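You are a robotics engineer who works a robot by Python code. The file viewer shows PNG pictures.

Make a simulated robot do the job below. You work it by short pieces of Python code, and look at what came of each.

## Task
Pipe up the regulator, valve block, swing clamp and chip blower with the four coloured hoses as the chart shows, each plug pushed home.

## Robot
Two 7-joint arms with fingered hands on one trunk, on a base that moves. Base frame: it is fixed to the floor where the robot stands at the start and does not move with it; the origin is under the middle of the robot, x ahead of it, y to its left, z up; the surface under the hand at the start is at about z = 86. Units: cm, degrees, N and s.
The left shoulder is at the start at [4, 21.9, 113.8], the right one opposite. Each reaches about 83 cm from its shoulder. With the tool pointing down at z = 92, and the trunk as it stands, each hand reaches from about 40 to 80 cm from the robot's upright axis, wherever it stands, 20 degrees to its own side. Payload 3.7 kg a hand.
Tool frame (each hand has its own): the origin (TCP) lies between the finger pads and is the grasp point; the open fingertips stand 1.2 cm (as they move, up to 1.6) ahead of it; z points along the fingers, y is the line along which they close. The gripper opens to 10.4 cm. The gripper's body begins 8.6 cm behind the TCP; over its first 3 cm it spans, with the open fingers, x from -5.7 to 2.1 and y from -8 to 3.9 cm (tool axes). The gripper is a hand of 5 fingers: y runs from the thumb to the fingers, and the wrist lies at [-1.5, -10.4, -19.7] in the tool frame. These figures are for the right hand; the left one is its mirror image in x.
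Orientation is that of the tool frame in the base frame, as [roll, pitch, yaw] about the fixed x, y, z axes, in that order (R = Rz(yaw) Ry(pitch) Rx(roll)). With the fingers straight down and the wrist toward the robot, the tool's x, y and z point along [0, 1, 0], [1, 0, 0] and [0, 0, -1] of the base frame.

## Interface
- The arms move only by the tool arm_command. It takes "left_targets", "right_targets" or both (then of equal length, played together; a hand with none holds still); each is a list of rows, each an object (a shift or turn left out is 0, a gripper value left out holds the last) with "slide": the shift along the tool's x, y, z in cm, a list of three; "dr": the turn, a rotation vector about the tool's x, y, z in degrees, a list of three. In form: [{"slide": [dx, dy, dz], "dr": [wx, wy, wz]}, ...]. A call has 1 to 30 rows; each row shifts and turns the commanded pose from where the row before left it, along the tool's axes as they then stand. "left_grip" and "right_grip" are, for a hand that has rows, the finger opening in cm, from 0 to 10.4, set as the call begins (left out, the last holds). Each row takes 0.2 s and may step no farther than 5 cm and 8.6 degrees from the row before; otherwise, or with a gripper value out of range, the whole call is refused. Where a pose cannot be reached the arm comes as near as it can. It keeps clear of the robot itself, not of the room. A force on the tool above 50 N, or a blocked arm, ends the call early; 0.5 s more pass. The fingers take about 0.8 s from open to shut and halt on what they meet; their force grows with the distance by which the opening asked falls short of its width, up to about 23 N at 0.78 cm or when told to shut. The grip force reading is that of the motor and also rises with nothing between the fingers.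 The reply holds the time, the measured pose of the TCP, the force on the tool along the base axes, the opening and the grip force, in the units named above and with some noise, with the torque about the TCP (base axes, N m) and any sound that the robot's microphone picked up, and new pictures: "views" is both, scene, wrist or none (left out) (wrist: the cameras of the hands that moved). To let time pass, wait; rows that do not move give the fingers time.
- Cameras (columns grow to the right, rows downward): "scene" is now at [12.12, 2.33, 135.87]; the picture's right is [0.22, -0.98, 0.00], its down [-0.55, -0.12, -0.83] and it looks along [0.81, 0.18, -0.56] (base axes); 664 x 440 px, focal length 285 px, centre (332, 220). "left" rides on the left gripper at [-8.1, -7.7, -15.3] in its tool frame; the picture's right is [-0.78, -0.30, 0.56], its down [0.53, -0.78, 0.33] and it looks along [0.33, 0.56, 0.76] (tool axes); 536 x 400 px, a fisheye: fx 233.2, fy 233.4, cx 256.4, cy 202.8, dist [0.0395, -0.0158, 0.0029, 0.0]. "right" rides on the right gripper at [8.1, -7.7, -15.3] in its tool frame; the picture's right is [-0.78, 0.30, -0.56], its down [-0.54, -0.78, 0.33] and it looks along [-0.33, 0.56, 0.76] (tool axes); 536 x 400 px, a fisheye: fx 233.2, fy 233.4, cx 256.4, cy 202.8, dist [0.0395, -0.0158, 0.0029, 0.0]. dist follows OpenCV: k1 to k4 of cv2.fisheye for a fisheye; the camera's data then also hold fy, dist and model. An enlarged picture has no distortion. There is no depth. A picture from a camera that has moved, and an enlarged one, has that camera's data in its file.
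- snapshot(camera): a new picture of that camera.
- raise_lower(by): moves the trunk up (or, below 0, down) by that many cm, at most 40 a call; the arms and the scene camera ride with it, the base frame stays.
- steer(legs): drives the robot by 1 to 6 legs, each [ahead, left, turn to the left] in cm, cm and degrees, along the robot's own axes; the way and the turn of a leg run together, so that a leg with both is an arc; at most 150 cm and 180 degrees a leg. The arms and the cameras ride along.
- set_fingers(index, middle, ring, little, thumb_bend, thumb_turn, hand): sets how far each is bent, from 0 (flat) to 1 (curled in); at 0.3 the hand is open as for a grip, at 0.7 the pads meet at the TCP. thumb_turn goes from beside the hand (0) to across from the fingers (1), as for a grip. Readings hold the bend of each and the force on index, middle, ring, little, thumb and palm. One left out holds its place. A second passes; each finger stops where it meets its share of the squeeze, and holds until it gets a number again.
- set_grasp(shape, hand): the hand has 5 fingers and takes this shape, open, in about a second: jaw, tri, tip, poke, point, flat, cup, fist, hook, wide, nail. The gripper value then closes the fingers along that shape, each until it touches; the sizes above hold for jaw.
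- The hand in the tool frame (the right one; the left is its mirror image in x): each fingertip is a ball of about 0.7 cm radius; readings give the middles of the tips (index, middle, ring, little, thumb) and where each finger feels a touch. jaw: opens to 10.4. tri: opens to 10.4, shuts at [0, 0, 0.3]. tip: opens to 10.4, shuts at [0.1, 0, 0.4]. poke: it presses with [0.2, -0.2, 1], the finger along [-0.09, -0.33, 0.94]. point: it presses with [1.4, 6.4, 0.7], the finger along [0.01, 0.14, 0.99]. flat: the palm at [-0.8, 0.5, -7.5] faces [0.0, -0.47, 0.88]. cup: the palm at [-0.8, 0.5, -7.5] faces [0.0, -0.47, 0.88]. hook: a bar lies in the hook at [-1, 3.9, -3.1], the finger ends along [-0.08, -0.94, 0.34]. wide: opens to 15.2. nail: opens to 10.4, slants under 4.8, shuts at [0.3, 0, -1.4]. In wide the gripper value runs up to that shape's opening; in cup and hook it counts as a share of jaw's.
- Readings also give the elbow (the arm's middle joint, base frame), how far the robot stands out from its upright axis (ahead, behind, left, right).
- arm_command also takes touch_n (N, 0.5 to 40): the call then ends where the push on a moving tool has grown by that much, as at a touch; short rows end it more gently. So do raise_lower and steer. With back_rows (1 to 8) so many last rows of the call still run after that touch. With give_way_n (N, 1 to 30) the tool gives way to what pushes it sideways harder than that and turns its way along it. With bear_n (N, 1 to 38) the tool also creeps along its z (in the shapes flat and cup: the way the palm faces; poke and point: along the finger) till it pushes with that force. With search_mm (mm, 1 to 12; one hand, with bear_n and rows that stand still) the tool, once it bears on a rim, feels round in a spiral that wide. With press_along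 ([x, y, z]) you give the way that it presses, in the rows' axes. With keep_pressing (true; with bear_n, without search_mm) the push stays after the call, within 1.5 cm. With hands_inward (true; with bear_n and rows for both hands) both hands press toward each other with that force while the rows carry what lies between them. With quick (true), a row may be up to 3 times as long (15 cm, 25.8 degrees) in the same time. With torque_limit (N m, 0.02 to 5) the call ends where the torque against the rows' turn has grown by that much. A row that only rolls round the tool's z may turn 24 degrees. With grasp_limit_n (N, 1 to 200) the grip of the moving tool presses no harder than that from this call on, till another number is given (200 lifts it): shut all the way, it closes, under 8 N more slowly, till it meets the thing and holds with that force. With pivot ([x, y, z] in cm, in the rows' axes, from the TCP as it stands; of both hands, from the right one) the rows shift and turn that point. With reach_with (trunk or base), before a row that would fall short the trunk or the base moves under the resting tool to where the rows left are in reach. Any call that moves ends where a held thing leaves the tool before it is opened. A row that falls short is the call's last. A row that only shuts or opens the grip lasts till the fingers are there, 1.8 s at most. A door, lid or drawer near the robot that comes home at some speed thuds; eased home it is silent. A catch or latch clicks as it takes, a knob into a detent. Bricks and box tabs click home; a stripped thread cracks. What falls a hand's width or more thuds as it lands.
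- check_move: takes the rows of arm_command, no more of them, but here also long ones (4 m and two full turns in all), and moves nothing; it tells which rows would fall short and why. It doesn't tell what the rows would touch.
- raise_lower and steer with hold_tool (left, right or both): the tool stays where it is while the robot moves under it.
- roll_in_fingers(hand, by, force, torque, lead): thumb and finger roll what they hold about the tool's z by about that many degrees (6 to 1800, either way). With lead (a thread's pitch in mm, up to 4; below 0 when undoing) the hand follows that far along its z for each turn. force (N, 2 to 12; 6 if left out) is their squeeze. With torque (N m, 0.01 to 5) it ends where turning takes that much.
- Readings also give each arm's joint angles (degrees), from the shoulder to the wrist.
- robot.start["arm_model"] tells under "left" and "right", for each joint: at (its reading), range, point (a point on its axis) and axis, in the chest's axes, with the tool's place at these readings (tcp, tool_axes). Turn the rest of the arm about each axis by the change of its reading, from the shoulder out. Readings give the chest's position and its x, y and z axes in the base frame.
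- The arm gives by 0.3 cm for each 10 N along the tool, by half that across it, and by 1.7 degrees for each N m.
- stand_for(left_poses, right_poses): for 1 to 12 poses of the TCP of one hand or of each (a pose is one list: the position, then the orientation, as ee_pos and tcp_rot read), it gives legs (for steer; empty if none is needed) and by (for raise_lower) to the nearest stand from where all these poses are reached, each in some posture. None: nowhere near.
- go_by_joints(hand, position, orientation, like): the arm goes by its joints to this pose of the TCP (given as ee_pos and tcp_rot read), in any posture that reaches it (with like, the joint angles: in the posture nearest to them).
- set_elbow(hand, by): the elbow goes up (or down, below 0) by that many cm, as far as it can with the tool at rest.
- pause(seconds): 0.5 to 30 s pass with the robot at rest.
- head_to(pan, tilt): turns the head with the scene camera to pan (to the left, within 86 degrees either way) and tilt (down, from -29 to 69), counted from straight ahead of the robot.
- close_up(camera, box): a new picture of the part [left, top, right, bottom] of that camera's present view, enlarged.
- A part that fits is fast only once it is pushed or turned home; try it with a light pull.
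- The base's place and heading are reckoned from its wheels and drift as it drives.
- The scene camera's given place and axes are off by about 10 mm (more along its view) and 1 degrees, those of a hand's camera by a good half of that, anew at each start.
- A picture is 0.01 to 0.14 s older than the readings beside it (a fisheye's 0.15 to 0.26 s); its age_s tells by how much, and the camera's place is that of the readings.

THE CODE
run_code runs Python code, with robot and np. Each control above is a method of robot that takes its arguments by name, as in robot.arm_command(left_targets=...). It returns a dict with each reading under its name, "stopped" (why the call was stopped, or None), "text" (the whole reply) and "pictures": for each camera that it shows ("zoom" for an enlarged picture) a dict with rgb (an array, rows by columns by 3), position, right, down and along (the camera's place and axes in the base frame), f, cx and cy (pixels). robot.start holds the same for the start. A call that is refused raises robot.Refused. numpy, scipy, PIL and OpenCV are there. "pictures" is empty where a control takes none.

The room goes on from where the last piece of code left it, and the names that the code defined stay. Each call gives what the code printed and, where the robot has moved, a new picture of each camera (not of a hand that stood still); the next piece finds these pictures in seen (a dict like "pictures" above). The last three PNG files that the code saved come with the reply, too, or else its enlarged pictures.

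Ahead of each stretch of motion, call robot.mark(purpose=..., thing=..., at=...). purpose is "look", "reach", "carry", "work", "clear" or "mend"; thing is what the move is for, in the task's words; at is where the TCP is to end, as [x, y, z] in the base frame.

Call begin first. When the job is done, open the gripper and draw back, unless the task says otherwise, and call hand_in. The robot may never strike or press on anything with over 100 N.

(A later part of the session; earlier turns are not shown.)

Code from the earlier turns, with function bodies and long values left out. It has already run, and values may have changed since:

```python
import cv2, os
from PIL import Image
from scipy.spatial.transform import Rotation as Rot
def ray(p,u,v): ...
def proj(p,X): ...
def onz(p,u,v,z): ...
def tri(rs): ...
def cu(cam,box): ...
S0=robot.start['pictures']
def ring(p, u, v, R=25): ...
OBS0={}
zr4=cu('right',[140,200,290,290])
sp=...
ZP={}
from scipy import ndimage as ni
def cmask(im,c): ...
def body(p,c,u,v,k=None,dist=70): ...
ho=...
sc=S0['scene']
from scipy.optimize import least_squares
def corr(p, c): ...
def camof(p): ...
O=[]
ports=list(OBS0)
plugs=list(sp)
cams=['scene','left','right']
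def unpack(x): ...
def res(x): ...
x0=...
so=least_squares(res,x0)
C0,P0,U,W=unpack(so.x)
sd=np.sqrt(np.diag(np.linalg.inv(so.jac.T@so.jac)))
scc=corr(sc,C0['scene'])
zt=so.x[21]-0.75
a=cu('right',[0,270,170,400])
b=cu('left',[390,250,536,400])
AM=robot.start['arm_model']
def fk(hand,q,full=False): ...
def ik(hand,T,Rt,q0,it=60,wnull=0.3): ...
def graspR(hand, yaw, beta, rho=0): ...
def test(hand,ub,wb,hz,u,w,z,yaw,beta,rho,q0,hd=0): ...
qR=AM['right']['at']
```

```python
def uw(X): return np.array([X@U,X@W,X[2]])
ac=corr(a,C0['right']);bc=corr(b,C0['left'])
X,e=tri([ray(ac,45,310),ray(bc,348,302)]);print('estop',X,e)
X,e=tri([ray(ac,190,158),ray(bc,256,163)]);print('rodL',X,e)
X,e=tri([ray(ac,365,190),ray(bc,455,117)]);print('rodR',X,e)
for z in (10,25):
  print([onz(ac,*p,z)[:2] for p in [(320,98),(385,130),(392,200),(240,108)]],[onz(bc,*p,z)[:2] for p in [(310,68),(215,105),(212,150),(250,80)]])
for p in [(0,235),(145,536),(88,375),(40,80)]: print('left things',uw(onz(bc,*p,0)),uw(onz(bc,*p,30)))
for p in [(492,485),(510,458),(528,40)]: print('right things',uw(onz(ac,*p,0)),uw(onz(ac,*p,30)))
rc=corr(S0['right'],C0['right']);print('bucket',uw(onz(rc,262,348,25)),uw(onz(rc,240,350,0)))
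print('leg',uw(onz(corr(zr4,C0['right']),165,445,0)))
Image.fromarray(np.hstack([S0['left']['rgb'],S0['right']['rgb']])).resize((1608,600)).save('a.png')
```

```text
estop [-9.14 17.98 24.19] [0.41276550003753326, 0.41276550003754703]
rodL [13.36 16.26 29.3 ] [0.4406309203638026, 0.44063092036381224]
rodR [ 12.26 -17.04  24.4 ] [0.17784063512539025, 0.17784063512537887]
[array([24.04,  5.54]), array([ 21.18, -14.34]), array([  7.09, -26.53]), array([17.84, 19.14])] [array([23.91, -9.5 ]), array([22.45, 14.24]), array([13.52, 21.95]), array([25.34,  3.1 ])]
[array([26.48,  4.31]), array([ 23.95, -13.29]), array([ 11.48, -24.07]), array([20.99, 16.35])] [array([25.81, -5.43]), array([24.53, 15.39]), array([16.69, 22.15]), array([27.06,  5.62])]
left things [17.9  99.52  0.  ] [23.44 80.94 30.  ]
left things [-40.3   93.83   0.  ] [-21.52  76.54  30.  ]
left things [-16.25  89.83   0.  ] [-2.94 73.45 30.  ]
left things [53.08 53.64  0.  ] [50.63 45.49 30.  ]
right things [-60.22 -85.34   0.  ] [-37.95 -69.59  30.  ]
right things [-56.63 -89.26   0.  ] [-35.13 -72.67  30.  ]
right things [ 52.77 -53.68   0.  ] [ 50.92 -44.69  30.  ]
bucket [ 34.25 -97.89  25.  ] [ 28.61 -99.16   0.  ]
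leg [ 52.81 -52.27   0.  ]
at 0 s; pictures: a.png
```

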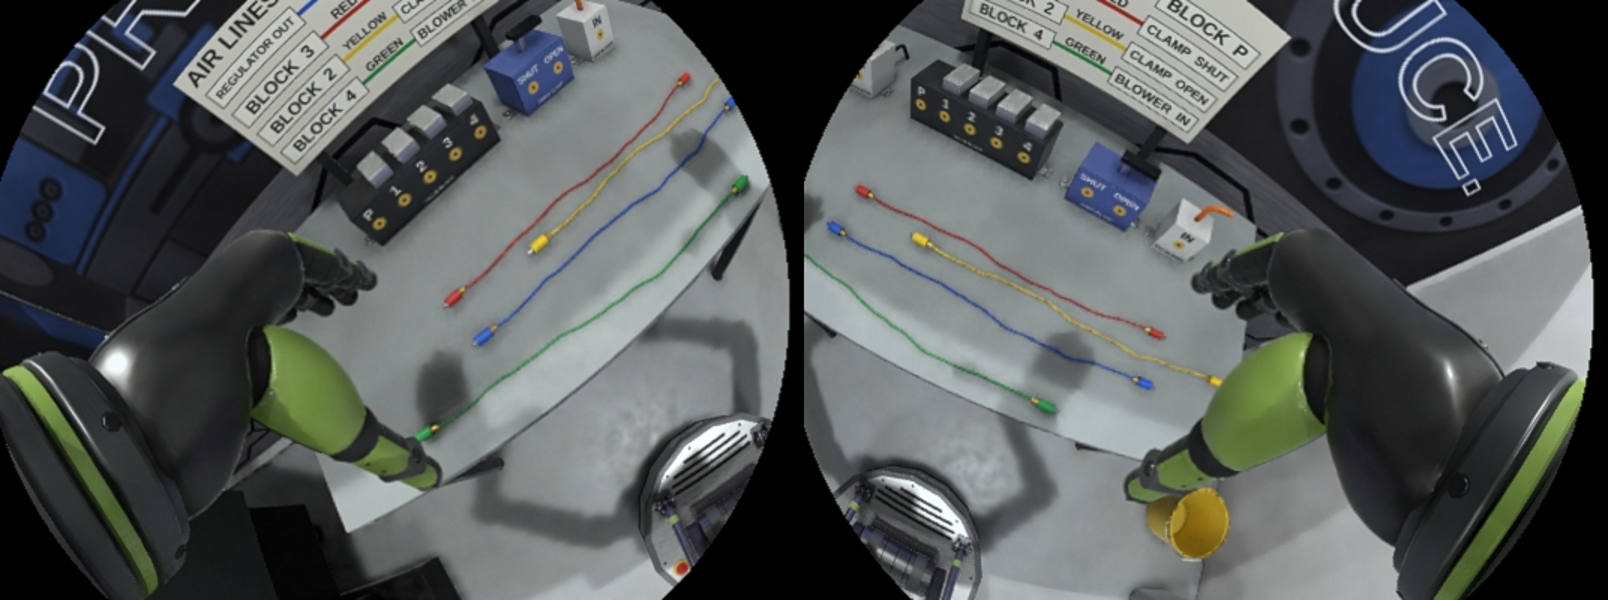

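```python
d1=cu('left',[250,290,470,400]); d2=cu('left',[110,290,300,400]); d3=cu('scene',[0,200,200,440])
```

```text
at 0 s; pictures: 029_zoom.png, 030_zoom.png, 031_zoom.png
```

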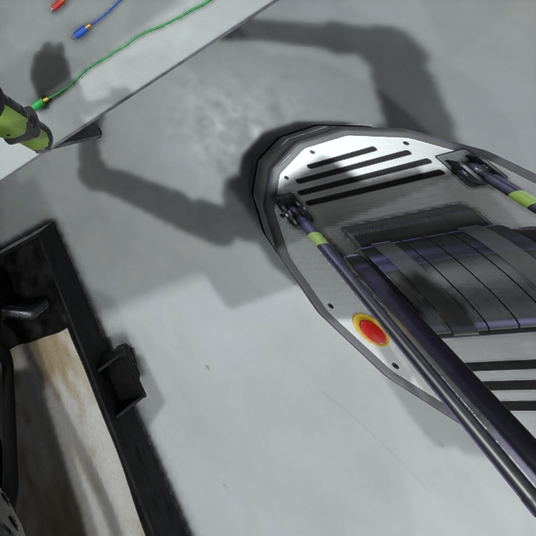

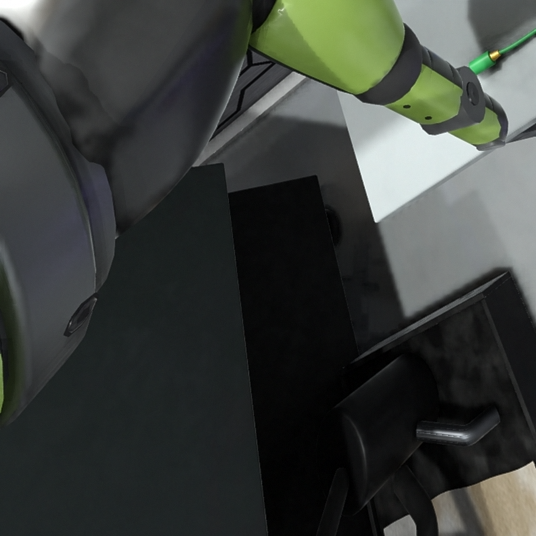

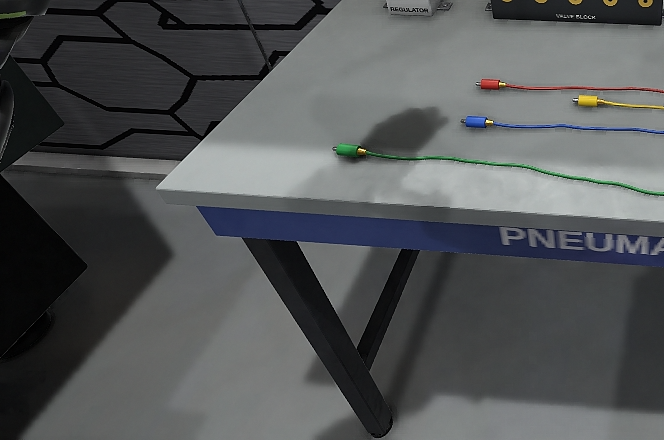

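```python
d2c=corr(d2,C0['left']);d3c=corr(d3,C0['scene']);d1c=corr(d1,C0['left'])
for pa,pb in [((225,165),(63,125)),((317,177),(87,266))]:
    X,e=tri([ray(d2c,*pa),ray(d3c,*pb)]);print(uw(X),e)
for z in (10,30,50,70): print(z,uw(onz(d1c,52,222,z)),uw(onz(d1c,190,530,z)),uw(onz(d2c,345,410,z)),uw(onz(d2c,265,530,z)))
tasksA=[('rL',68.9,22.4,88.4,90),('3',85,6.5,92.3,0),('yL',66.3,8,88.4,90),('2',85,12.3,92.3,0),('bL',61.2,22.2,88.4,90),('OUT',85,41.5,92.3,0)]
for (ub,wb,hd,hz) in [(22,36,15,118),(23,32,25,118),(23,28,30,118),(24,24,35,118)]:
    print(ub,wb,hd,hz)
    for n,u,w,z,yaw in tasksA:
        out=[]
        for q0 in ([90,30,-105,80,-120,80,-60],[55,30,-60,90,20,-90,100]):
            q,e,mg,pts=test('right',ub,wb,hz,u,w,z,yaw,22,15 if yaw==0 else 0,q0,hd); out.append(f"{np.round(q).astype(int)} e{e:.1f} m{mg:.0f} {pts[3]}")
        print('  ',n,*out)
```

```text
[ 74.65 106.03  68.59] [0.1173503594420772, 0.1173503594420897]
[ 78.9  139.13  12.86] [0.04585325537956562, 0.0458532553795416]
10 [34.79 89.83 10.  ] [-33.23  87.95  10.  ] [ 26.44 151.36  10.  ] [ 12.86 189.08  10.  ]
30 [36.02 78.01 30.  ] [-20.85  76.44  30.  ] [ 29.04 129.45  30.  ] [ 17.69 160.99  30.  ]
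50 [37.25 66.2  50.  ] [-8.46 64.93 50.  ] [ 31.64 107.55  50.  ] [ 22.51 132.9   50.  ]
70 [38.48 54.38 70.  ] [ 3.92 53.42 70.  ] [34.24 85.65 70.  ] [ 27.34 104.82  70.  ]
22 36 15 118
   rL [  44   77  -67  130 -146   50  -90] e0.0 m14 [ 10.44 -52.56  -5.72] [ 29  75 -49 130  35 -53  85] e0.0 m14 [  9.55 -52.27  -7.85]
   3 [  88   63  -98   92 -121   85  -32] e0.0 m30 [ 19.93 -49.38  -0.85] [ 56  59 -54  92  44 -98 137] e0.0 m17 [ 19.18 -48.37  -8.83]
   yL [  55  103  -87  125 -130   21 -110] e0.0 m19 [ -0.36 -53.39   3.09] [ 29 104 -65 125  39 -16  85] e0.0 m19 [  1.54 -53.2    5.84]
   2 [  91   55 -102   92 -118   87  -25] e0.0 m28 [ 23.39 -47.03  -0.02] [  60   52  -58   92   43 -102  143] e0.0 m13 [ 22.34 -46.02  -9.43]
   bL [  33   84  -65  144 -160   54  -77] e0.0 m0 [  7.28 -53.37  -3.84] [ 19  83 -50 144  21 -54 100] e0.0 m0 [  6.73 -53.31  -4.72]
   OUT [  93    7 -109   59 -103   90  -12] e0.0 m25 [ 35.48 -23.99   1.05] [  56  -10  -24   59  -17 -113  130] e0.0 m2 [ 30.57 -15.8  -15.89]
23 32 25 118
   rL [  41   86  -70  138 -157   54  -72] e0.0 m6 [  7.06 -53.51  -2.75] [ 19  85 -48 138  24 -55 105] e0.0 m6 [  6.52 -53.46  -3.73]
   3 [  82   76  -92  103 -122   90  -25] e0.0 m25 [ 13.26 -52.33  -1.37] [  42   71  -43  103   48 -100  147] e0.0 m15 [ 12.61 -51.6   -7.55]
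   yL [  81  118 -114  134 -139   27 -106] e0.0 m10 [ -9.24 -50.99   1.27] [ 52 114 -95 134  17 -20 105] e0.0 m10 [ -5.19 -51.76   6.8 ]
   2 [  89   68 -100  103 -120   92  -17] e0.0 m23 [ 17.71 -50.58  -0.57] [  52   64  -53  103   47 -105  153] e0.0 m10 [ 16.78 -49.75  -8.48]
   bL [  34   90  -76  144 -164   62  -60] e7.5 m0 [  5.43 -53.73  -1.54] [ 15  90 -56 144   7 -61 119] e6.8 m0 [  5.33 -53.73  -1.51]
   OUT [  95   16 -111   68 -101   92   -3] e0.0 m23 [ 34.72 -29.01   2.03] [  49  -17    0   68  -45 -112  118] e0.0 m3 [ 28.13 -12.59 -18.07]
23 28 30 118
   rL [  40   84  -70  141 -160   61  -66] e0.0 m3 [  7.61 -53.37  -3.52] [ 17  82 -46 141  21 -62 110] e0.0 m3 [  6.75 -53.26  -5.  ]
   3 [  80   79  -90  107 -122   93  -20] e0.0 m22 [ 11.82 -52.74  -1.34] [  37   73  -39  107   49 -103  153] e0.0 m12 [ 11.17 -52.07  -7.22]
   yL [  90  123 -122  140 -146   34 -102] e0.0 m4 [-11.96 -49.62  -1.12] [  56  116 -101  140    9  -27  114] e0.0 m4 [ -6.49 -51.4    6.5 ]
   2 [  89   70 -100  106 -119   95  -12] e0.0 m20 [ 16.72 -51.05  -0.54] [  50   65  -51  106   48 -108  158] e0.0 m7 [ 15.76 -50.23  -8.37]
   bL [  31   85  -74  144 -164   72  -56] e9.5 m0 [  6.73 -53.44  -3.75] [  9  84 -50 144   6 -72 120] e8.6 m0 [  5.78 -53.4   -4.61]
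   OUT [  95   16 -111   65 -100   93   -1] e0.0 m22 [ 34.68 -29.24   1.85] [  51  -18    5   66  -49 -111  120] e0.0 m4 [ 28.62 -12.29 -17.24]
24 24 35 118
   rL [  40   82  -72  144 -163   69  -60] e0.0 m0 [  8.46 -53.11  -4.61] [ 13  79 -43 144  18 -71 114] e0.0 m0 [  6.94 -52.83  -7.1 ]
   3 [  78   82  -88  113 -121   96  -13] e0.0 m19 [ 10.16 -53.13  -1.3 ] [  29   76  -32  113   51 -105  160] e0.0 m10 [  9.47 -52.54  -6.8 ]
   yL [  97  129 -129  144 -152   42  -99] e1.5 m0 [-14.84 -47.53  -3.62] [  57  117 -106  144    0  -35  123] e1.6 m0 [ -7.29 -51.11   6.51]
   2 [  89   72 -100  110 -118   98   -6] e0.0 m17 [ 15.55 -51.54  -0.54] [  47   68  -49  110   50 -111  165] e0.0 m4 [ 14.56 -50.78  -8.15]
   bL [  44   79  -88  144 -164   85  -49] e11.8 m0 [  9.41 -52.75  -5.8 ] [  1  75 -44 144   4 -84 118] e10.4 m0 [  5.46 -52.25  -9.64]
   OUT [  95   17 -112   65  -98   94    2] e0.0 m21 [ 34.58 -29.64   1.89] [  52  -19   10   65  -54 -111  122] e0.0 m4 [ 28.72 -11.74 -16.76]
at 0 s; pictures: none, as the robot has not moved
```

```python
import time
def evalst(hand,tasks,ub,wb,hd,hz,q0):
    out=[]
    for n,u,w,z,yaw in tasks:
        q,e,mg,pts=test(hand,ub,wb,hz,u,w,z,yaw,22,15 if yaw==0 else 0,q0,hd); out.append(f"{n}: e{e:.0f} m{mg:.0f} j4={q[3]:.0f}")
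    print((ub,wb,hd,hz),' | '.join(out))
for hz in (113.7,120):
  for st in [(18,40,10),(20,40,8),(19,38,12),(20,37,12),(18,36,18)]:
    evalst('right',tasksA,*st,hz,[90,30,-105,80,-120,80,-60])
tM_L=[('bR',62,-9,88.4,-90),('P',85,24,92.3,0)]; tM_R=[('gL',55,36.7,88.4,86),('4',85,.6,92.3,0)]
for hz in (113.7,120):
  for st in [(20,12,0),(20,14,0),(22,12,0)]:
    evalst('left',tM_L,*st,hz,[55,30,-60,90,20,-90,100]);evalst('right',tM_R,*st,hz,[90,30,-105,80,-120,80,-60])
tB=[('gR',51.4,-20.4,88.4,-93),('IN',85,-32.6,92.3,0),('yR',66.8,-40,88.4,-95),('OPEN',85,-19.4,92.3,0),('rR',69.9,-34.6,88.4,-90),('SHUT',85,-12.6,92.3,0)]
for hz in (113.7,120):
  for st in [(16,-40,0),(16,-42,0),(18,-40,0),(16,-38,-5)]:
    evalst('left',tB,*st,hz,[55,30,-60,90,20,-90,100])
```

```text
(18, 40, 10, 113.7) rL: e0 m24 j4=120 | 3: e0 m33 j4=74 | yL: e0 m30 j4=113 | 2: e0 m31 j4=75 | bL: e0 m9 j4=135 | OUT: e0 m25 j4=45
(20, 40, 8, 113.7) rL: e0 m22 j4=122 | 3: e0 m32 j4=78 | yL: e0 m28 j4=116 | 2: e0 m30 j4=80 | bL: e0 m6 j4=138 | OUT: e0 m24 j4=50
(19, 38, 12, 113.7) rL: e0 m20 j4=124 | 3: e0 m31 j4=80 | yL: e0 m25 j4=119 | 2: e0 m29 j4=81 | bL: e0 m5 j4=139 | OUT: e0 m24 j4=48
(20, 37, 12, 113.7) rL: e0 m18 j4=126 | 3: e0 m30 j4=84 | yL: e0 m22 j4=122 | 2: e0 m28 j4=84 | bL: e0 m2 j4=142 | OUT: e0 m24 j4=50
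(18, 36, 18, 113.7) rL: e0 m18 j4=126 | 3: e0 m29 j4=84 | yL: e0 m22 j4=122 | 2: e0 m27 j4=84 | bL: e0 m2 j4=142 | OUT: e0 m23 j4=50
(18, 40, 10, 120) rL: e0 m27 j4=115 | 3: e0 m39 j4=72 | yL: e0 m35 j4=109 | 2: e0 m36 j4=73 | bL: e0 m14 j4=130 | OUT: e0 m23 j4=42
(20, 40, 8, 120) rL: e0 m25 j4=118 | 3: e0 m38 j4=76 | yL: e0 m32 j4=112 | 2: e0 m35 j4=78 | bL: e0 m11 j4=133 | OUT: e0 m23 j4=47
(19, 38, 12, 120) rL: e0 m22 j4=119 | 3: e0 m37 j4=78 | yL: e0 m30 j4=114 | 2: e0 m34 j4=79 | bL: e0 m10 j4=134 | OUT: e0 m25 j4=45
(20, 37, 12, 120) rL: e0 m20 j4=122 | 3: e0 m35 j4=82 | yL: e0 m27 j4=117 | 2: e0 m33 j4=82 | bL: e0 m8 j4=136 | OUT: e0 m24 j4=47
(18, 36, 18, 120) rL: e0 m19 j4=122 | 3: e0 m35 j4=82 | yL: e0 m27 j4=117 | 2: e0 m32 j4=83 | bL: e0 m4 j4=136 | OUT: e0 m27 j4=48
(20, 12, 0, 113.7) bR: e0 m18 j4=94 | P: e0 m10 j4=61
(20, 12, 0, 113.7) gL: e0 m4 j4=95 | 4: e0 m29 j4=60
(20, 14, 0, 113.7) bR: e0 m14 j4=90 | P: e0 m10 j4=58
(20, 14, 0, 113.7) gL: e0 m7 j4=99 | 4: e0 m29 j4=62
(22, 12, 0, 113.7) bR: e0 m17 j4=97 | P: e0 m9 j4=68
(22, 12, 0, 113.7) gL: e0 m2 j4=97 | 4: e0 m28 j4=67
(20, 12, 0, 120) bR: e0 m17 j4=90 | P: e0 m13 j4=58
(20, 12, 0, 120) gL: e0 m4 j4=91 | 4: e0 m32 j4=57
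(20, 14, 0, 120) bR: e0 m14 j4=85 | P: e0 m13 j4=56
(20, 14, 0, 120) gL: e0 m7 j4=95 | 4: e0 m33 j4=60
(22, 12, 0, 120) bR: e0 m17 j4=93 | P: e0 m8 j4=66
(22, 12, 0, 120) gL: e0 m2 j4=93 | 4: e0 m32 j4=65
(16, -40, 0, 113.7) gR: e0 m3 j4=141 | IN: e0 m16 j4=31 | yR: e0 m38 j4=106 | OPEN: e0 m18 j4=51 | rR: e0 m41 j4=103 | SHUT: e0 m21 j4=53
(16, -42, 0, 113.7) gR: e0 m4 j4=140 | IN: e0 m19 j4=36 | yR: e0 m37 j4=107 | OPEN: e0 m19 j4=52 | rR: e0 m40 j4=104 | SHUT: e0 m22 j4=52
(18, -40, 0, 113.7) gR: e1 m0 j4=144 | IN: e0 m15 j4=44 | yR: e0 m34 j4=110 | OPEN: e0 m15 j4=60 | rR: e0 m36 j4=108 | SHUT: e0 m19 j4=62
(16, -38, -5, 113.7) gR: e2 m0 j4=144 | IN: e0 m15 j4=40 | yR: e0 m35 j4=109 | OPEN: e0 m14 j4=58 | rR: e0 m37 j4=107 | SHUT: e0 m18 j4=61
(16, -40, 0, 120) gR: e0 m8 j4=136 | IN: e0 m14 j4=25 | yR: e0 m42 j4=102 | OPEN: e0 m23 j4=48 | rR: e0 m45 j4=99 | SHUT: e0 m25 j4=50
(16, -42, 0, 120) gR: e0 m9 j4=135 | IN: e0 m18 j4=32 | yR: e0 m41 j4=103 | OPEN: e0 m23 j4=49 | rR: e0 m44 j4=100 | SHUT: e0 m27 j4=50
(18, -40, 0, 120) gR: e0 m5 j4=139 | IN: e0 m18 j4=41 | yR: e0 m38 j4=106 | OPEN: e0 m18 j4=57 | rR: e0 m40 j4=104 | SHUT: e0 m21 j4=59
(16, -38, -5, 120) gR: e0 m4 j4=140 | IN: e0 m19 j4=37 | yR: e0 m39 j4=105 | OPEN: e0 m18 j4=56 | rR: e0 m41 j4=103 | SHUT: e0 m21 j4=59
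at 0 s; pictures: none, as the robot has not moved
```

```python
robot.mark(purpose='look',thing='free floor to the left of the robot',at=robot.start['right_ee_pos'])
r=robot.head_to(pan=75,tilt=35)
print(r['text'])
```

```text
t: 1.7
left_ee_pos: [47.35, 31.8, 116.7]
left_tcp_rot: [-180.0, 0.0, 90.0]
left_force: [0.3, -0.2, -0.4]
left_wrist_torque: [-0.01, -0.01, 0.0]
left_gripper_width: 10.35
left_grasp_force: 0.1
left_shape: jaw
left_bend: [0.3, 0.3, 0.3, 0.3, 0.3, 0.97]
left_finger forces: [0.1, 0.1, 0.0, 0.0, 0.0, 0.1]
left_fingertips: [[-0.6, 5.78, 0.3], [1.15, 5.96, 0.4], [2.8, 5.99, -0.02], [4.22, 5.78, -1.9], [0.01, -5.87, 0.23]]
left_joint angles: [87.9, 55.4, -39.5, 102.4, 72.0, -109.8, 34.4]
left_elbow: [22.88, 46.93, 114.65]
right_ee_pos: [52.61, -13.17, 125.5]
right_tcp_rot: [-179.9, 0.1, 90.0]
right_force: [0.6, 0.0, -0.2]
right_wrist_torque: [-0.02, -0.02, -0.04]
right_gripper_width: 10.37
right_grasp_force: 0.0
right_shape: jaw
right_bend: [0.3, 0.3, 0.3, 0.3, 0.3, 0.97]
right_finger forces: [0.0, 0.0, 0.0, 0.0, 0.0, 0.0]
right_fingertips: [[0.55, 5.8, 0.34], [-1.1, 5.88, 0.36], [-2.86, 5.87, 0.05], [-4.35, 5.73, -1.97], [0.02, -5.86, 0.16]]
right_joint angles: [136.8, 28.4, -101.5, 78.3, -80.1, 85.2, -131.4]
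right_elbow: [24.0, -35.11, 134.46]
trunk travel left (down, up): [-37.5, 9.6]
robot x, y, heading: [0.21, 0.11, 0.2]
stands out: [60.2, 35.9, 55.2, 42.4]
chest position: [0.14, -0.0, 113.74]
chest axes: [[1.0, 0.0, -0.002], [0.0, 1.0, -0.0009], [0.002, 0.0009, 1.0]]
head pan, tilt: [75.0, 35.0]
at 2 s; pictures: scene
```

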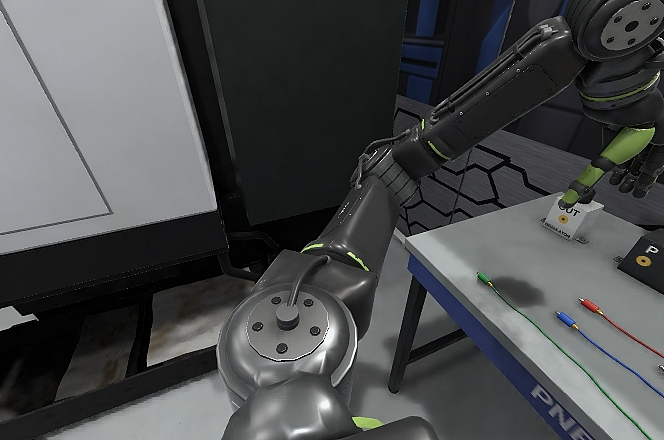

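```python
s1=seen['scene']; s1c=corr(s1,C0['scene'])
m1=cu('scene',[150,170,330,330])
m2=cu('left',[200,350,320,400])
print({a:b for a,b in s1.items() if a!='rgb'})
for w_ in (80,90,100,106):
    out=[]
    for p in [(220,211),(226,250),(252,228),(0,305),(150,0),(395,205)]:
        o,d=ray(s1c,*p); t=(w_-o@W)/(d@W); out.append(uw(o+t*d))
    print(w_,*out)
```

```text
{'position': array([  4.85,   9.83, 135.73]), 'right': array([ 0.97, -0.26, -0.  ]), 'down': array([-0.15, -0.56, -0.82]), 'along': array([ 0.21,  0.79, -0.58]), 'f': 284.6, 'cx': 332.0, 'cy': 220.0, 'age_s': 0.023}
80 [ 3.43 80.   94.03] [ 2.19 80.   80.61] [10.68 80.   86.17] [-48.81  80.    81.33] [  1.49  80.   138.88] [60.83 80.   81.5 ]
90 [ 3.1  90.   88.06] [ 1.68 90.   72.74] [11.37 90.   79.08] [-56.55  90.    73.56] [  0.88  90.   139.27] [68.64 90.   73.76]
100 [  2.77 100.    82.09] [  1.17 100.    64.86] [ 12.06 100.    71.99] [-64.3  100.    65.78] [  0.27 100.   139.65] [ 76.44 100.    66.01]
106 [  2.57 106.    78.51] [  0.86 106.    60.14] [ 12.48 106.    67.74] [-68.94 106.    61.12] [ -0.09 106.   139.89] [ 81.13 106.    61.36]
at 2 s; pictures: 034_zoom.png, 035_zoom.png
```

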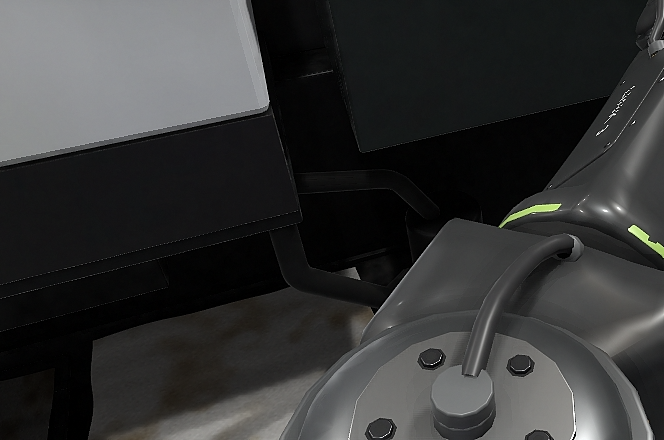

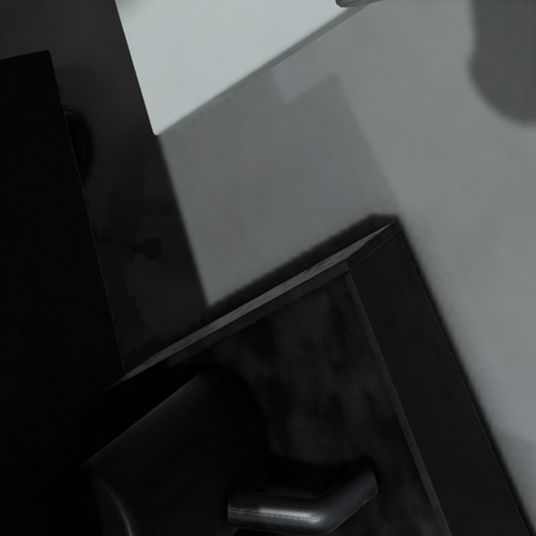

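```python
def leg(r,X,hd):
    x,y,h=r['robot x, y, heading']; th=hd-h
    d=np.array([X[0]-x,X[1]-y]); an=np.radians(-(h+th/2)); c,s=np.cos(an),np.sin(an)
    v=np.array([c*d[0]-s*d[1],s*d[0]+c*d[1]])/np.sinc(np.radians(th/2)/np.pi)
    return [float(v[0]),float(v[1]),float(th)]
TH=so.x[18]
def brief(r,hands=('left','right')):
    print('t',r['t'],'stopped',r['stopped'],'base',r['robot x, y, heading'],'chest',r['chest position'])
    for h in hands:
        print(h,r[h+'_ee_pos'],r[h+'_tcp_rot'],'F',r[h+'_force'],'T',r[h+'_wrist_torque'],'w',r[h+'_gripper_width'],'gf',r[h+'_grasp_force'],'q',r[h+'_joint angles'])
        print('   tips',r[h+'_fingertips'],'ff',r[h+'_finger forces'])
    for l in r['text'].split('\n'):
        if l.split(':')[0] not in robot.start: print('  >>',l)
robot.mark(purpose='reach',thing='left plug of the red hose',at=[64.96,31.99,88.4])
r=robot.head_to(pan=-30,tilt=42)
L=leg(r,18*U+39*W,TH+10);print(L)
r=robot.steer(legs=[L])
r=robot.set_grasp(shape='tip',hand='right')
brief(r)
```

```text
[18.530938743392337, 38.76311451695437, 17.99450964171876]
t 8.1 stopped None base [12.26, 40.3, 16.9] chest [12.04, 40.46, 113.66]
left [47.74, 84.46, 116.67] [-179.9, 0.1, 107.1] F [0.8, -0.7, -0.1] T [-0.02, 0.0, -0.01] w 10.35 gf 0.0 q [87.8, 55.4, -39.5, 102.5, 72.0, -109.8, 34.4]
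   tips [[-0.6, 5.78, 0.3], [1.15, 5.96, 0.4], [2.8, 5.99, -0.02], [4.22, 5.78, -1.9], [0.01, -5.87, 0.23]] ff [0.0, 0.1, 0.0, 0.0, 0.1, 0.0]
right [66.08, 43.18, 125.5] [-179.8, 0.1, 107.1] F [0.0, 0.7, -0.9] T [0.02, -0.02, 0.01] w 10.32 gf 0.0 q [136.8, 28.3, -101.5, 78.2, -80.2, 85.2, -131.4]
   tips [[0.13, 5.82, 0.35], [-0.95, -0.3, -4.45], [-2.58, -0.72, -5.32], [-3.72, -0.91, -5.53], [0.02, -5.86, 0.16]] ff [0.1, 0.0, 0.1, 0.0, 0.1, 0.0]
at 8 s; pictures: scene, right, left
```

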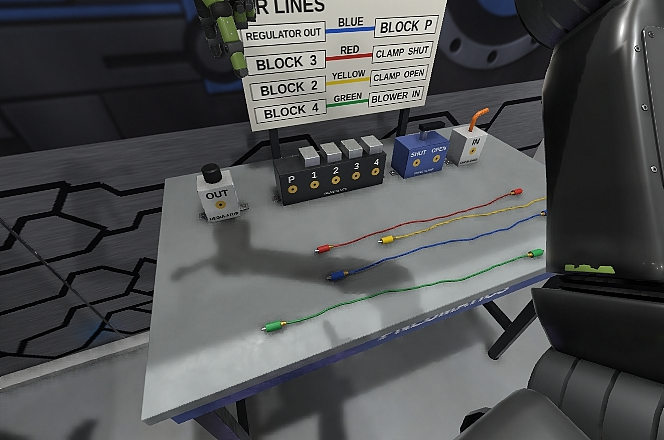

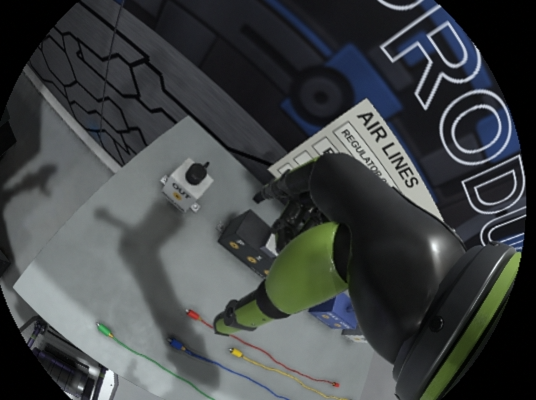

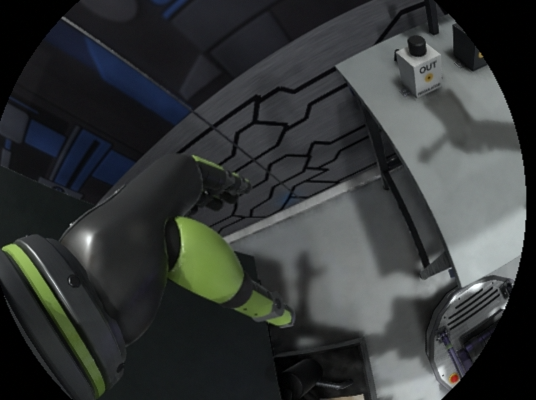

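```python
last=r
FR=[]   # frames: dict(cam, st)
OB=[]   # (name, frame index, pic(meta), u, v, sigma)
def meta(p): return {k:v for k,v in p.items() if k!='rgb'}
for c in cams: FR.append(dict(cam=c,st=0))
for k,c,p,u,v in O: OB.append((k,cams.index(c),meta(p),u+.5,v+.5,0.0005 if k in ports else 0.0012))
STC={0:np.array([0.,0.]),1:np.array(r['robot x, y, heading'][:2])}
G=dict(C=C0,P=P0,S={0:np.zeros(3),1:np.zeros(3)},J={})
ST=1
def stR(s): return Rot.from_euler('z',s[2],degrees=True).as_matrix()
def o2w(X,st=None,S=None):
    st=ST if st is None else st; s=(S or G['S'])[st]; c=np.r_[STC[st],0]
    return stR(s)@(np.array(X)-c)+c+[s[0],s[1],0]
def w2o(X,st=None):
    st=ST if st is None else st; s=G['S'][st]; c=np.r_[STC[st],0]
    return stR(s).T@(np.array(X)-c-[s[0],s[1],0])+c
def PO(k): return w2o(G['P'][k])
def cc(p,cam): return corr(p,G['C'][cam])
def zoom_at(cam,X,size,full=None):
    full=full or CUR[cam]
    pc=cc(full,cam); uv=proj(pc,X); dist=np.linalg.norm(np.array(X)-pc['position'])
    H,Wd=full['rgb'].shape[:2]
    if not(3<uv[0]<Wd-3 and 3<uv[1]<H-3) or (np.array(X)-pc['position'])@pc['along']<0.25*dist: return None
    h=max(size/dist*full['f']/2,16)
    hx=h*(1.5 if cam=='scene' else 1)
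    return cu(cam,[max(0,uv[0]-hx),max(0,uv[1]-h),min(Wd,uv[0]+hx),min(H,uv[1]+h)])
CUR=dict(seen)
def sheet(tiles,name='a.png',n=5,sz=260):
    ts=[]
    for t in tiles:
        h,w=t.shape[:2]; m=min(h,w); t=t[(h-m)//2:(h+m)//2,(w-m)//2:(w+m)//2]; ts.append(cv2.resize(t,(sz,sz),interpolation=cv2.INTER_AREA))
    while len(ts)%n: ts.append(np.zeros((sz,sz,3),np.uint8))
    Image.fromarray(np.vstack([np.hstack(ts[i:i+n]) for i in range(0,len(ts),n)])).save(name)
def ringfit(p,uv,R):
    hsv=cv2.cvtColor(p['rgb'],cv2.COLOR_RGB2HSV); h,s,v=[hsv[...,i].astype(int) for i in range(3)]
    m=(h>12)&(h<30)&(s>90)&(v>60)
    m=ni.binary_fill_holes(ni.binary_opening(m,iterations=1)); lab,n=ni.label(m);best=None
    for i in range(1,n+1):
        yy,xx=np.nonzero(lab==i)
        if len(xx)<150: continue
        d=np.hypot(xx.mean()-uv[0],yy.mean()-uv[1])
        if d<R and (best is None or d<best[0]): best=(d,xx.mean(),yy.mean(),i)
    return best
def survey(camlist,names,name='a.png'):
    cand=[];tiles=[]
    for cam in camlist:
        for k in names:
            X=PO(k); p=zoom_at(cam,X,7)
            if p is None: continue
            pc=cc(p,cam); uv=proj(pc,X); dist=(X-pc['position'])@pc['along']; im=p['rgb'].copy()
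            try:
                c=ringfit(p,uv,2.8/dist*p['f'])[1:3] if k in ports else body(p,k[0],*uv,dist=dist)
                cv2.drawMarker(im,(int(c[0]),int(c[1])),(255,0,255),cv2.MARKER_CROSS,24,2)
                cand.append((k,cam,meta(p),c[0]+.5,c[1]+.5)); lab=f'{len(cand)-1} {cam[0]} {k}'
            except Exception as ex: lab=f'- {cam[0]} {k}'
            cv2.circle(im,(int(uv[0]),int(uv[1])),5,(0,255,255),2)
            h,w=im.shape[:2]; cv2.putText(im,lab,((w-min(h,w))//2+8,(h-min(h,w))//2+45),0,1.4,(255,255,255),3)
            tiles.append(im)
    sheet(tiles,name); return cand
cand=survey(['scene','right','left'],ports+['gL','bL','rL','yL','gR','rR'])
```

```text
Traceback (most recent call last):
  File "code18", line 61, in <module>
    cand=survey(['scene','right','left'],ports+['gL','bL','rL','yL','gR','rR'])
  File "code18", line 49, in survey
    X=PO(k); p=zoom_at(cam,X,7)
               ~~~~~~~^^^^^^^^^
  File "code18", line 27, in zoom_at
    return cu(cam,[max(0,uv[0]-hx),max(0,uv[1]-h),min(Wd,uv[0]+hx),min(H,uv[1]+h)])
  File "code3", line 31, in cu
    return robot.close_up(camera=cam,box=[int(round(b)) for b in box])['pictures']['zoom']
           ~~~~~~~~~~~~~~^^^^^^^^^^^^^^^^^^^^^^^^^^^^^^^^^^^^^^^^^^^^^
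Refused: the op, or a key or number that it needs
at 8 s; pictures: 069_zoom.png, 070_zoom.png, 071_zoom.png
```

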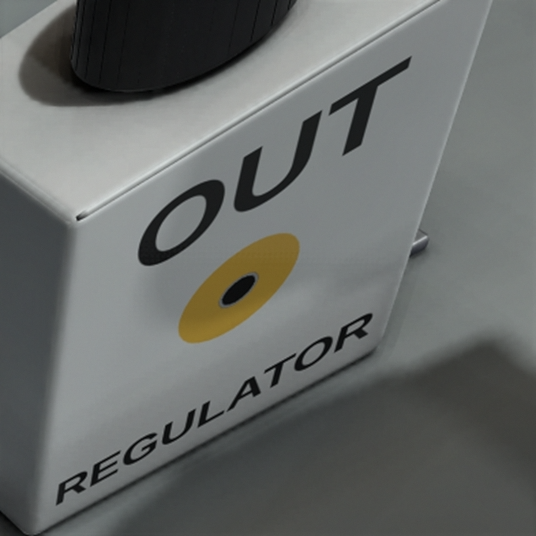

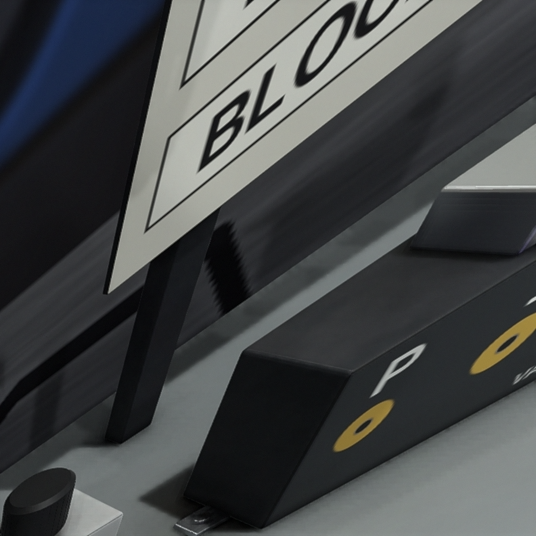

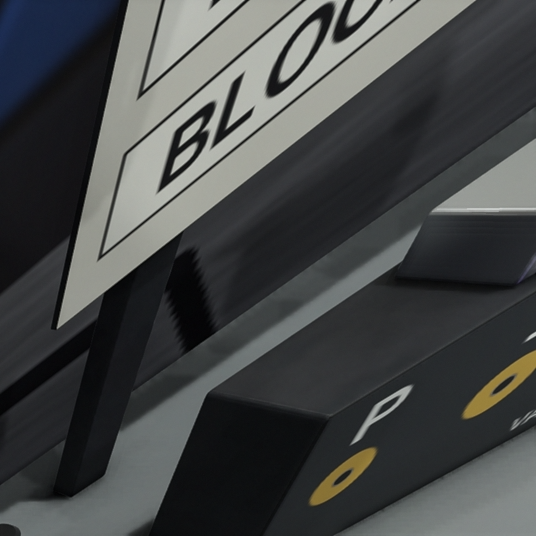

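```python
def zoom_at(cam,X,size,full=None):
    full=full or CUR[cam]
    pc=cc(full,cam); uv=proj(pc,X); dist=np.linalg.norm(np.array(X)-pc['position'])
    H,Wd=full['rgb'].shape[:2]
    if not(3<uv[0]<Wd-3 and 3<uv[1]<H-3) or (np.array(X)-pc['position'])@pc['along']<0.45*dist: return None
    h=max(size/dist*full['f']/2,14)
    hx=h*(1.5 if cam=='scene' else 1)
    try: return cu(cam,[max(0,uv[0]-hx),max(0,uv[1]-h),min(Wd,uv[0]+hx),min(H,uv[1]+h)])
    except robot.Refused: return None
cand=survey(['scene','right','left'],ports+['gL','bL','rL','yL','gR','rR'])
```

```text
at 8 s; pictures: a.png
```

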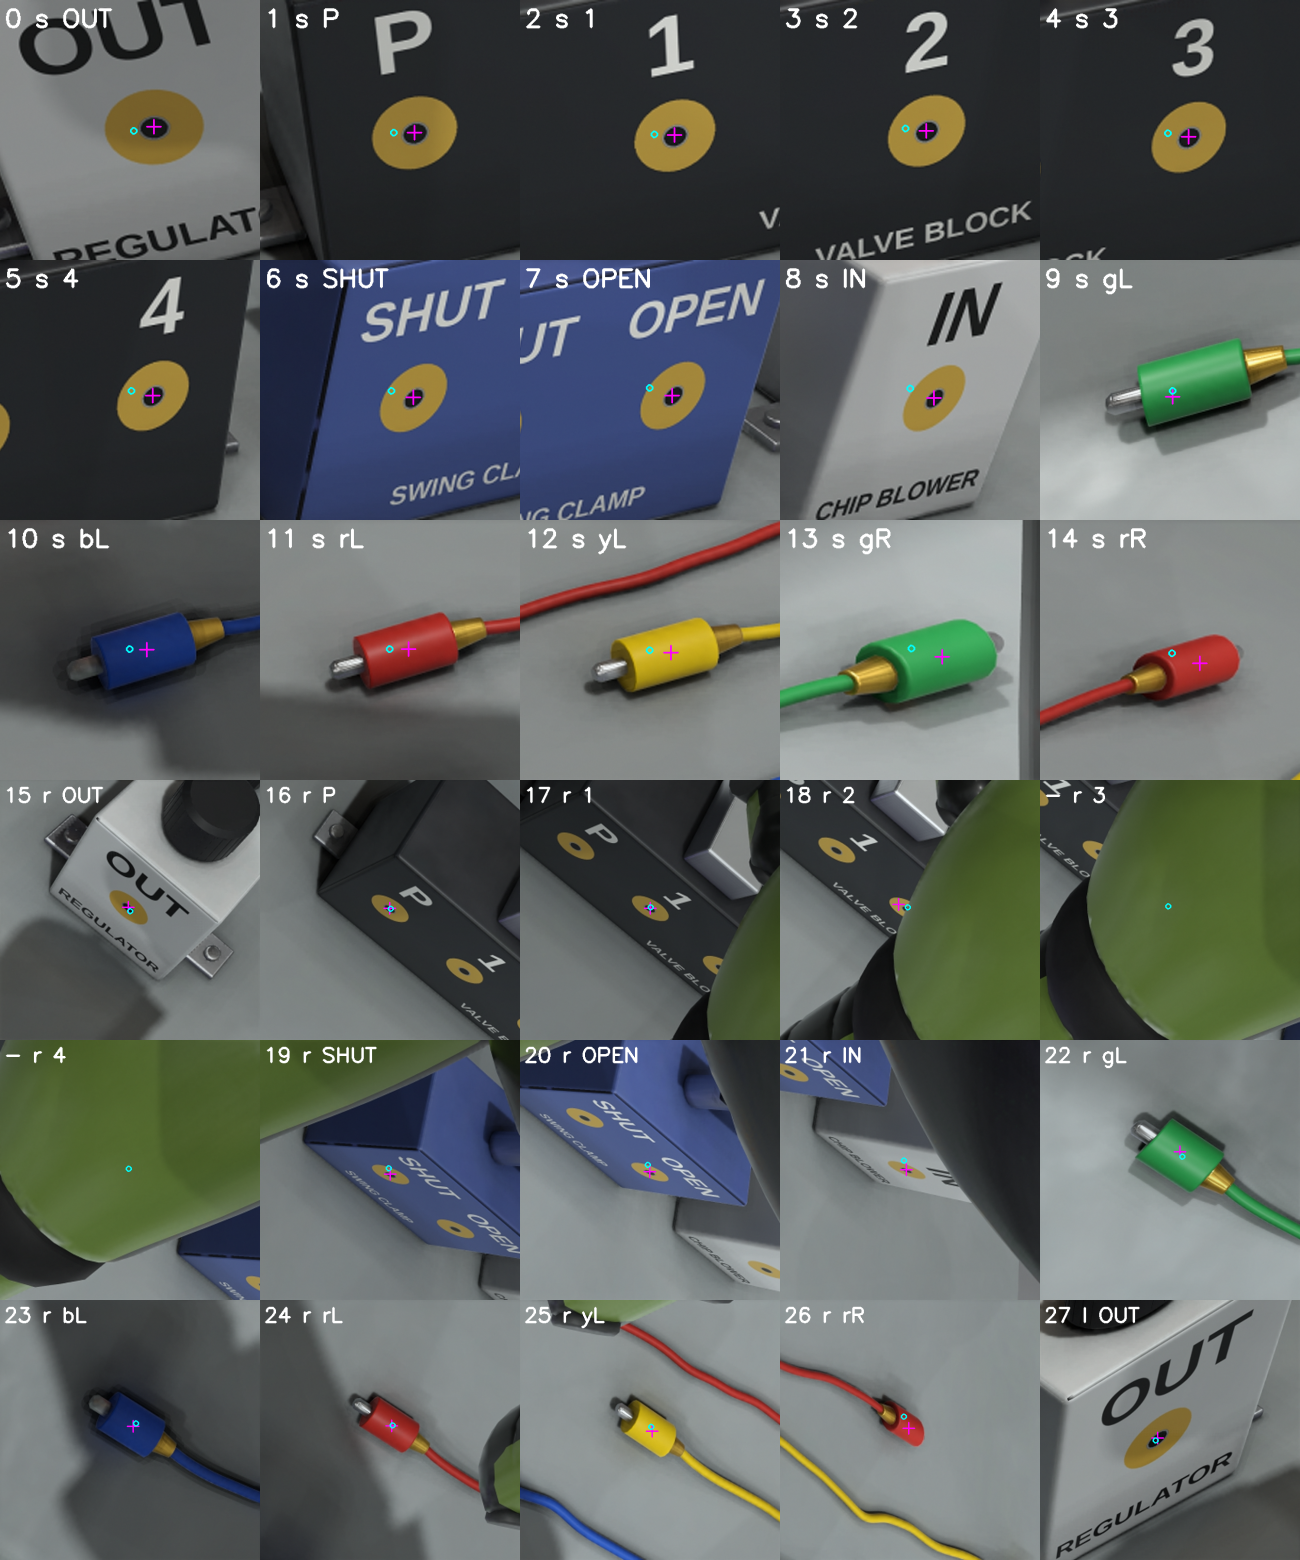

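```python
def addobs(cand,skip=(),sig=None):
    fr={}
    for i,(k,cam,p,u,v) in enumerate(cand):
        if i in skip: continue
        if cam not in fr: FR.append(dict(cam=cam,st=ST)); fr[cam]=len(FR)-1
        dist=np.linalg.norm(G['P'][k]-o2w(p['position'])) if k in G['P'] else 30
        OB.append((k,fr[cam],p,u,v,sig or (max(0.0004,0.02/dist) if k in ports else max(0.001,0.05/dist))))
G['pl']=list(plugs); G['x']=None; G['ztouch']=None
def BA(verbose=True):
    pl=G['pl']; nS=len(STC); nF=len(FR)
    U_=G.get('U',U);W_=G.get('W',W)
    x0=np.r_[np.concatenate([G['C'][c] for c in cams]),np.degrees(np.arctan2(U_[1],U_[0])),G['P']['P']@U_,G['P']['P'][2],G['P']['rL'][2],[G['P'][k]@W_ for k in ports],
       np.concatenate([G['P'][k][:2] for k in pl]),np.concatenate([G['S'].get(s,G['S'][max(G['S'])]) for s in range(1,nS)]),np.concatenate([G['J'].get(i,np.zeros(6)) for i in range(nF)])]
    i1=31+2*len(pl); i2=i1+3*(nS-1)
    pre=[]
    for k,fi,p,u,v,sg in OB:
        o,d=ray(p,u,v); Rm=Rot.from_matrix(np.array([p['right'],p['down'],p['along']]).T).as_matrix(); pre.append((o,Rm,Rm.T@d))
    Oo=np.array([a[0] for a in pre]);Rm=np.array([a[1] for a in pre]);Dc=np.array([a[2] for a in pre])
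    fi=np.array([o[1] for o in OB]); ci=np.array([cams.index(FR[i]['cam']) for i in fi]); si=np.array([FR[i]['st'] for i in fi]); sg=np.array([o[5] for o in OB])
    names=ports+pl; ki=np.array([names.index(o[0]) for o in OB]); cen=np.array([np.r_[STC[s],0] for s in range(nS)])
    def un(x):
        th,u0,zp,zt=x[18:22]; U=np.array([np.cos(np.radians(th)),np.sin(np.radians(th)),0]);W=np.array([-U[1],U[0],0])
        P=np.vstack([U*u0+np.outer(x[22:31],W)+[0,0,zp],np.c_[x[31:i1].reshape(-1,2),np.full(len(pl),zt)]])
        return x[:18].reshape(3,6),P,np.vstack([np.zeros(3),x[i1:i2].reshape(-1,3)]),x[i2:].reshape(-1,6),U,W
    def errs(x):
        C,P,S,J,_,_=un(x); c=C[ci]+J[fi]
        o=Oo+np.einsum('nij,nj->ni',Rm,c[:,:3]); d=np.einsum('nij,nj->ni',Rm,Rot.from_rotvec(np.radians(c[:,3:])).apply(Dc))
        Rs=Rot.from_rotvec(np.c_[np.zeros((len(si),2)),np.radians(S[si,2])])
        o=Rs.apply(o-cen[si])+cen[si]+np.c_[S[si,:2],np.zeros(len(si))]; d=Rs.apply(d)
        e=P[ki]-o; n=np.linalg.norm(e,axis=1); return np.cross(d,e/n[:,None]),n
    def f(x):
        C,P,S,J,_,_=un(x); e,n=errs(x)
        sc_=np.array([[.7]*3+[.65]*3,[.42]*3+[.4]*3,[.42]*3+[.4]*3])
        rr=[(e/sg[:,None]).ravel(),(C/sc_).ravel(),(np.diff(S,axis=0)/[1.5,1.5,1.5]).ravel(),(J/([.035]*3+[.06]*3)).ravel()]
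        if G['ztouch'] is not None: rr.append([(x[21]-G['ztouch'])/0.08])
        return np.concatenate(rr)
    s=least_squares(f,x0,loss='soft_l1',f_scale=2.5,x_scale='jac',max_nfev=40)
    C,P,S,J,G['U'],G['W']=un(s.x)
    G['C']={c:C[i] for i,c in enumerate(cams)};G['P']=dict(zip(names,P));G['S']=dict(enumerate(S));G['J']=dict(enumerate(J))
    sd=np.sqrt(np.diag(np.linalg.inv(s.jac.T@s.jac)))
    e,n=errs(s.x); en=np.linalg.norm(e,axis=1)
    if verbose:
        print('cost',round(s.cost,1),'n',len(OB),'th,u,zport,zplug',s.x[18:22],'sd',sd[18:22]);print('w',s.x[22:31])
        for i,c in enumerate(cams): print(c,C[i],sd[6*i:6*i+6])
        print('S',S[1:],'J last',J[-2:])
        print('worst',[(OB[i][0],OB[i][1],round(en[i]*n[i],2)) for i in np.argsort(-en/sg)[:5]])
addobs(cand,skip=(9,18)); BA()
for k in ports+plugs: print(k,PO(k))
```

```text
cost 21.7 n 72 th,u,zport,zplug [ 8.04 88.18 91.49 87.47] sd [0.25 0.66 0.47 0.5 ]
w [ 42.63  24.7   18.71  12.74   6.76   0.79 -12.64 -19.59 -33.03]
scene [-0.43  0.12 -0.56  0.09  0.07  0.14] [0.2  0.29 0.23 0.15 0.2  0.15]
left [-0.01  0.39 -0.28  0.2  -0.15  0.37] [0.28 0.25 0.33 0.19 0.16 0.2 ]
right [ 0.4   0.18  0.56  0.58 -0.01 -0.13] [0.3  0.27 0.29 0.2  0.15 0.18]
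S [[0.24 0.66 0.34]] J last [[ 0.02  0.01 -0.   -0.01  0.04 -0.01]
 [-0.01  0.    0.01 -0.03 -0.05 -0.01]]
worst [('gL', 0, np.float64(0.16)), ('yL', 4, np.float64(0.1)), ('rR', 4, np.float64(0.14)), ('rL', 4, np.float64(0.07)), ('bL', 0, np.float64(0.1))]
OUT [81.19 53.49 91.49]
P [83.59 35.71 91.49]
1 [84.39 29.78 91.49]
2 [85.19 23.86 91.49]
3 [86.   17.94 91.49]
4 [86.8  12.02 91.49]
SHUT [88.6  -1.28 91.49]
OPEN [89.53 -8.18 91.49]
IN [ 91.33 -21.49  91.49]
gL [49.33 43.98 87.47]
bL [57.41 30.16 87.47]
rL [65.19 31.46 87.47]
yL [64.63 16.56 87.47]
gR [ 53.43 -14.14  87.47]
bR [ 64.65 -27.47  87.47]
rR [ 74.09 -25.97  87.47]
yR [ 72.   -41.    87.47]
at 8 s; pictures: none, as the robot has not moved
```

```python
from scipy.spatial.transform import Slerp
from scipy.interpolate import PchipInterpolator
def pose(r,h): return np.array(r[h+'_ee_pos'],float),Rot.from_euler('xyz',r[h+'_tcp_rot'],degrees=True).as_matrix()
def torows(P0,R0,poses):
    rows=[]
    for P,R in poses:
        rows.append({'slide':[float(v) for v in R0.T@(P-P0)],'dr':[float(v) for v in np.degrees(Rot.from_matrix(R0.T@R).as_rotvec())]}); P0,R0=P,R
    return rows
def path(P0,R0,wps,step=4.0,rstep=7.0,n=None,ease=True,rho=4.0):
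    # smooth path through waypoints (corners rounded), eased at both ends
    Ps=np.array([P0]+[w[0] for w in wps]); Rs=Rot.from_matrix(np.array([R0]+[w[1] for w in wps]))
    seg=np.array([max(np.linalg.norm(Ps[i+1]-Ps[i])/step,np.degrees((Rs[i].inv()*Rs[i+1]).magnitude())/rstep,1e-3) for i in range(len(Ps)-1)])
    s=np.r_[0,np.cumsum(seg)]; fp=PchipInterpolator(s,Ps); sl=Slerp(s,Rs)
    N=n or max(2,int(np.ceil(s[-1]))+(2 if ease else 0))
    while True:
        w=np.ones(N)
        if ease and N>=4: w[0]=.5;w[-1]=.35;w[-2]=.75
        t=np.clip(np.cumsum(w)/w.sum()*s[-1],0,s[-1]); ps=list(zip(fp(t),sl(t).as_matrix())); rows=torows(P0,R0,ps)
        if max(np.linalg.norm(r['slide']) for r in rows)<4.9 and max(np.linalg.norm(r['dr']) for r in rows)<8.5: return rows
        N+=1
def go(h,wps,grip=None,step=4.0,rstep=7.0,n=None,ease=True,check=True,still=0,**kw):
    global last
    P0,R0=pose(last,h); rows=path(P0,R0,wps,step,rstep,n,ease)+[{'slide':[0,0,0]}]*still
    assert len(rows)<=30,len(rows)
    a={h+'_targets':rows}
    if check:
        c=robot.check_move(**a); CHK.append(c['text'])
        if check=='only': print(len(rows),c['text']); return
    if grip is not None: a[h+'_grip']=grip
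    last=robot.arm_command(**a,**kw); 
    P,R=pose(last,h); print('rows',len(rows),'miss',P-wps[-1][0],np.degrees(Rot.from_matrix(R@wps[-1][1].T).as_rotvec()))
    brief(last,(h,)); return last
CHK=[]
def fresh(*cs):
    for c in cs: CUR[c]=robot.snapshot(camera=c)['pictures'][c]
BETA=22
Rg=graspR('right',99.1,BETA); Xg=PO('rL')
pre=Xg+[0,0,6.5]
go('right',[(pre,Rg)],check='only')
```

```text
11 every row is in reach
right fingertips at the last pose, as now bent (base frame): [[70.9, 32.6, 93.8], [65.3, 28.9, 97.9], [65.2, 27.1, 98.0], [65.2, 25.8, 97.9], [59.4, 30.6, 93.9]]
at 8 s; pictures: scene
```

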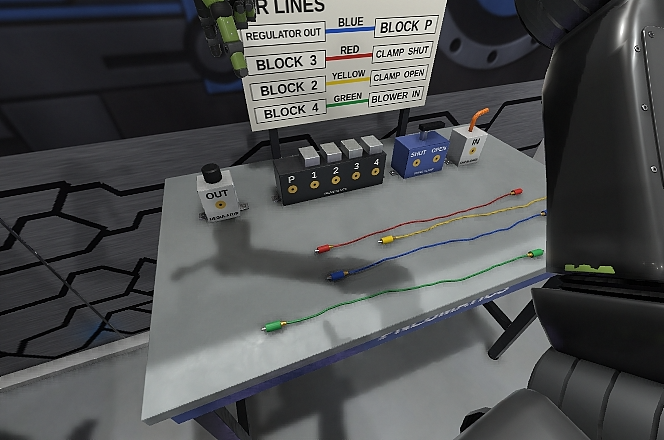

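```python
robot.mark(purpose='reach',thing='left plug of the red hose',at=[float(v) for v in Xg])
go('right',[(pre,Rg)],grip=3.0)
fresh('scene','right')
z1=zoom_at('scene',pre+[0,0,1],24); z2=zoom_at('right',Xg+[0,0,2],14)
Image.fromarray(z1['rgb']).save('a.png');Image.fromarray(z2['rgb']).save('b.png')
```

```text
rows 11 miss [0.14 0.06 0.18] [-0.08 -0.11 -0.14]
t 11.3 stopped None base [12.26, 40.3, 16.9] chest [12.13, 40.2, 113.77]
right [65.33, 31.52, 94.15] [179.9, -21.9, 99.0] F [0.3, 0.2, -0.1] T [-0.01, 0.01, -0.01] w 3.02 gf 0.0 q [108.5, 70.9, -115.6, 120.3, -116.9, 45.3, -102.8]
   tips [[0.05, 2.2, 0.43], [-0.91, -0.39, -4.69], [-2.48, -0.71, -5.53], [-3.73, -0.85, -6.11], [0.0, -2.29, 0.34]] ff [0.0, 0.0, 0.1, 0.0, 0.1, 0.0]
  >> right joints allow a turn about the tool's z of: [320.0, -20.0]
at 11 s; pictures: scene, right, a.png, b.png
```

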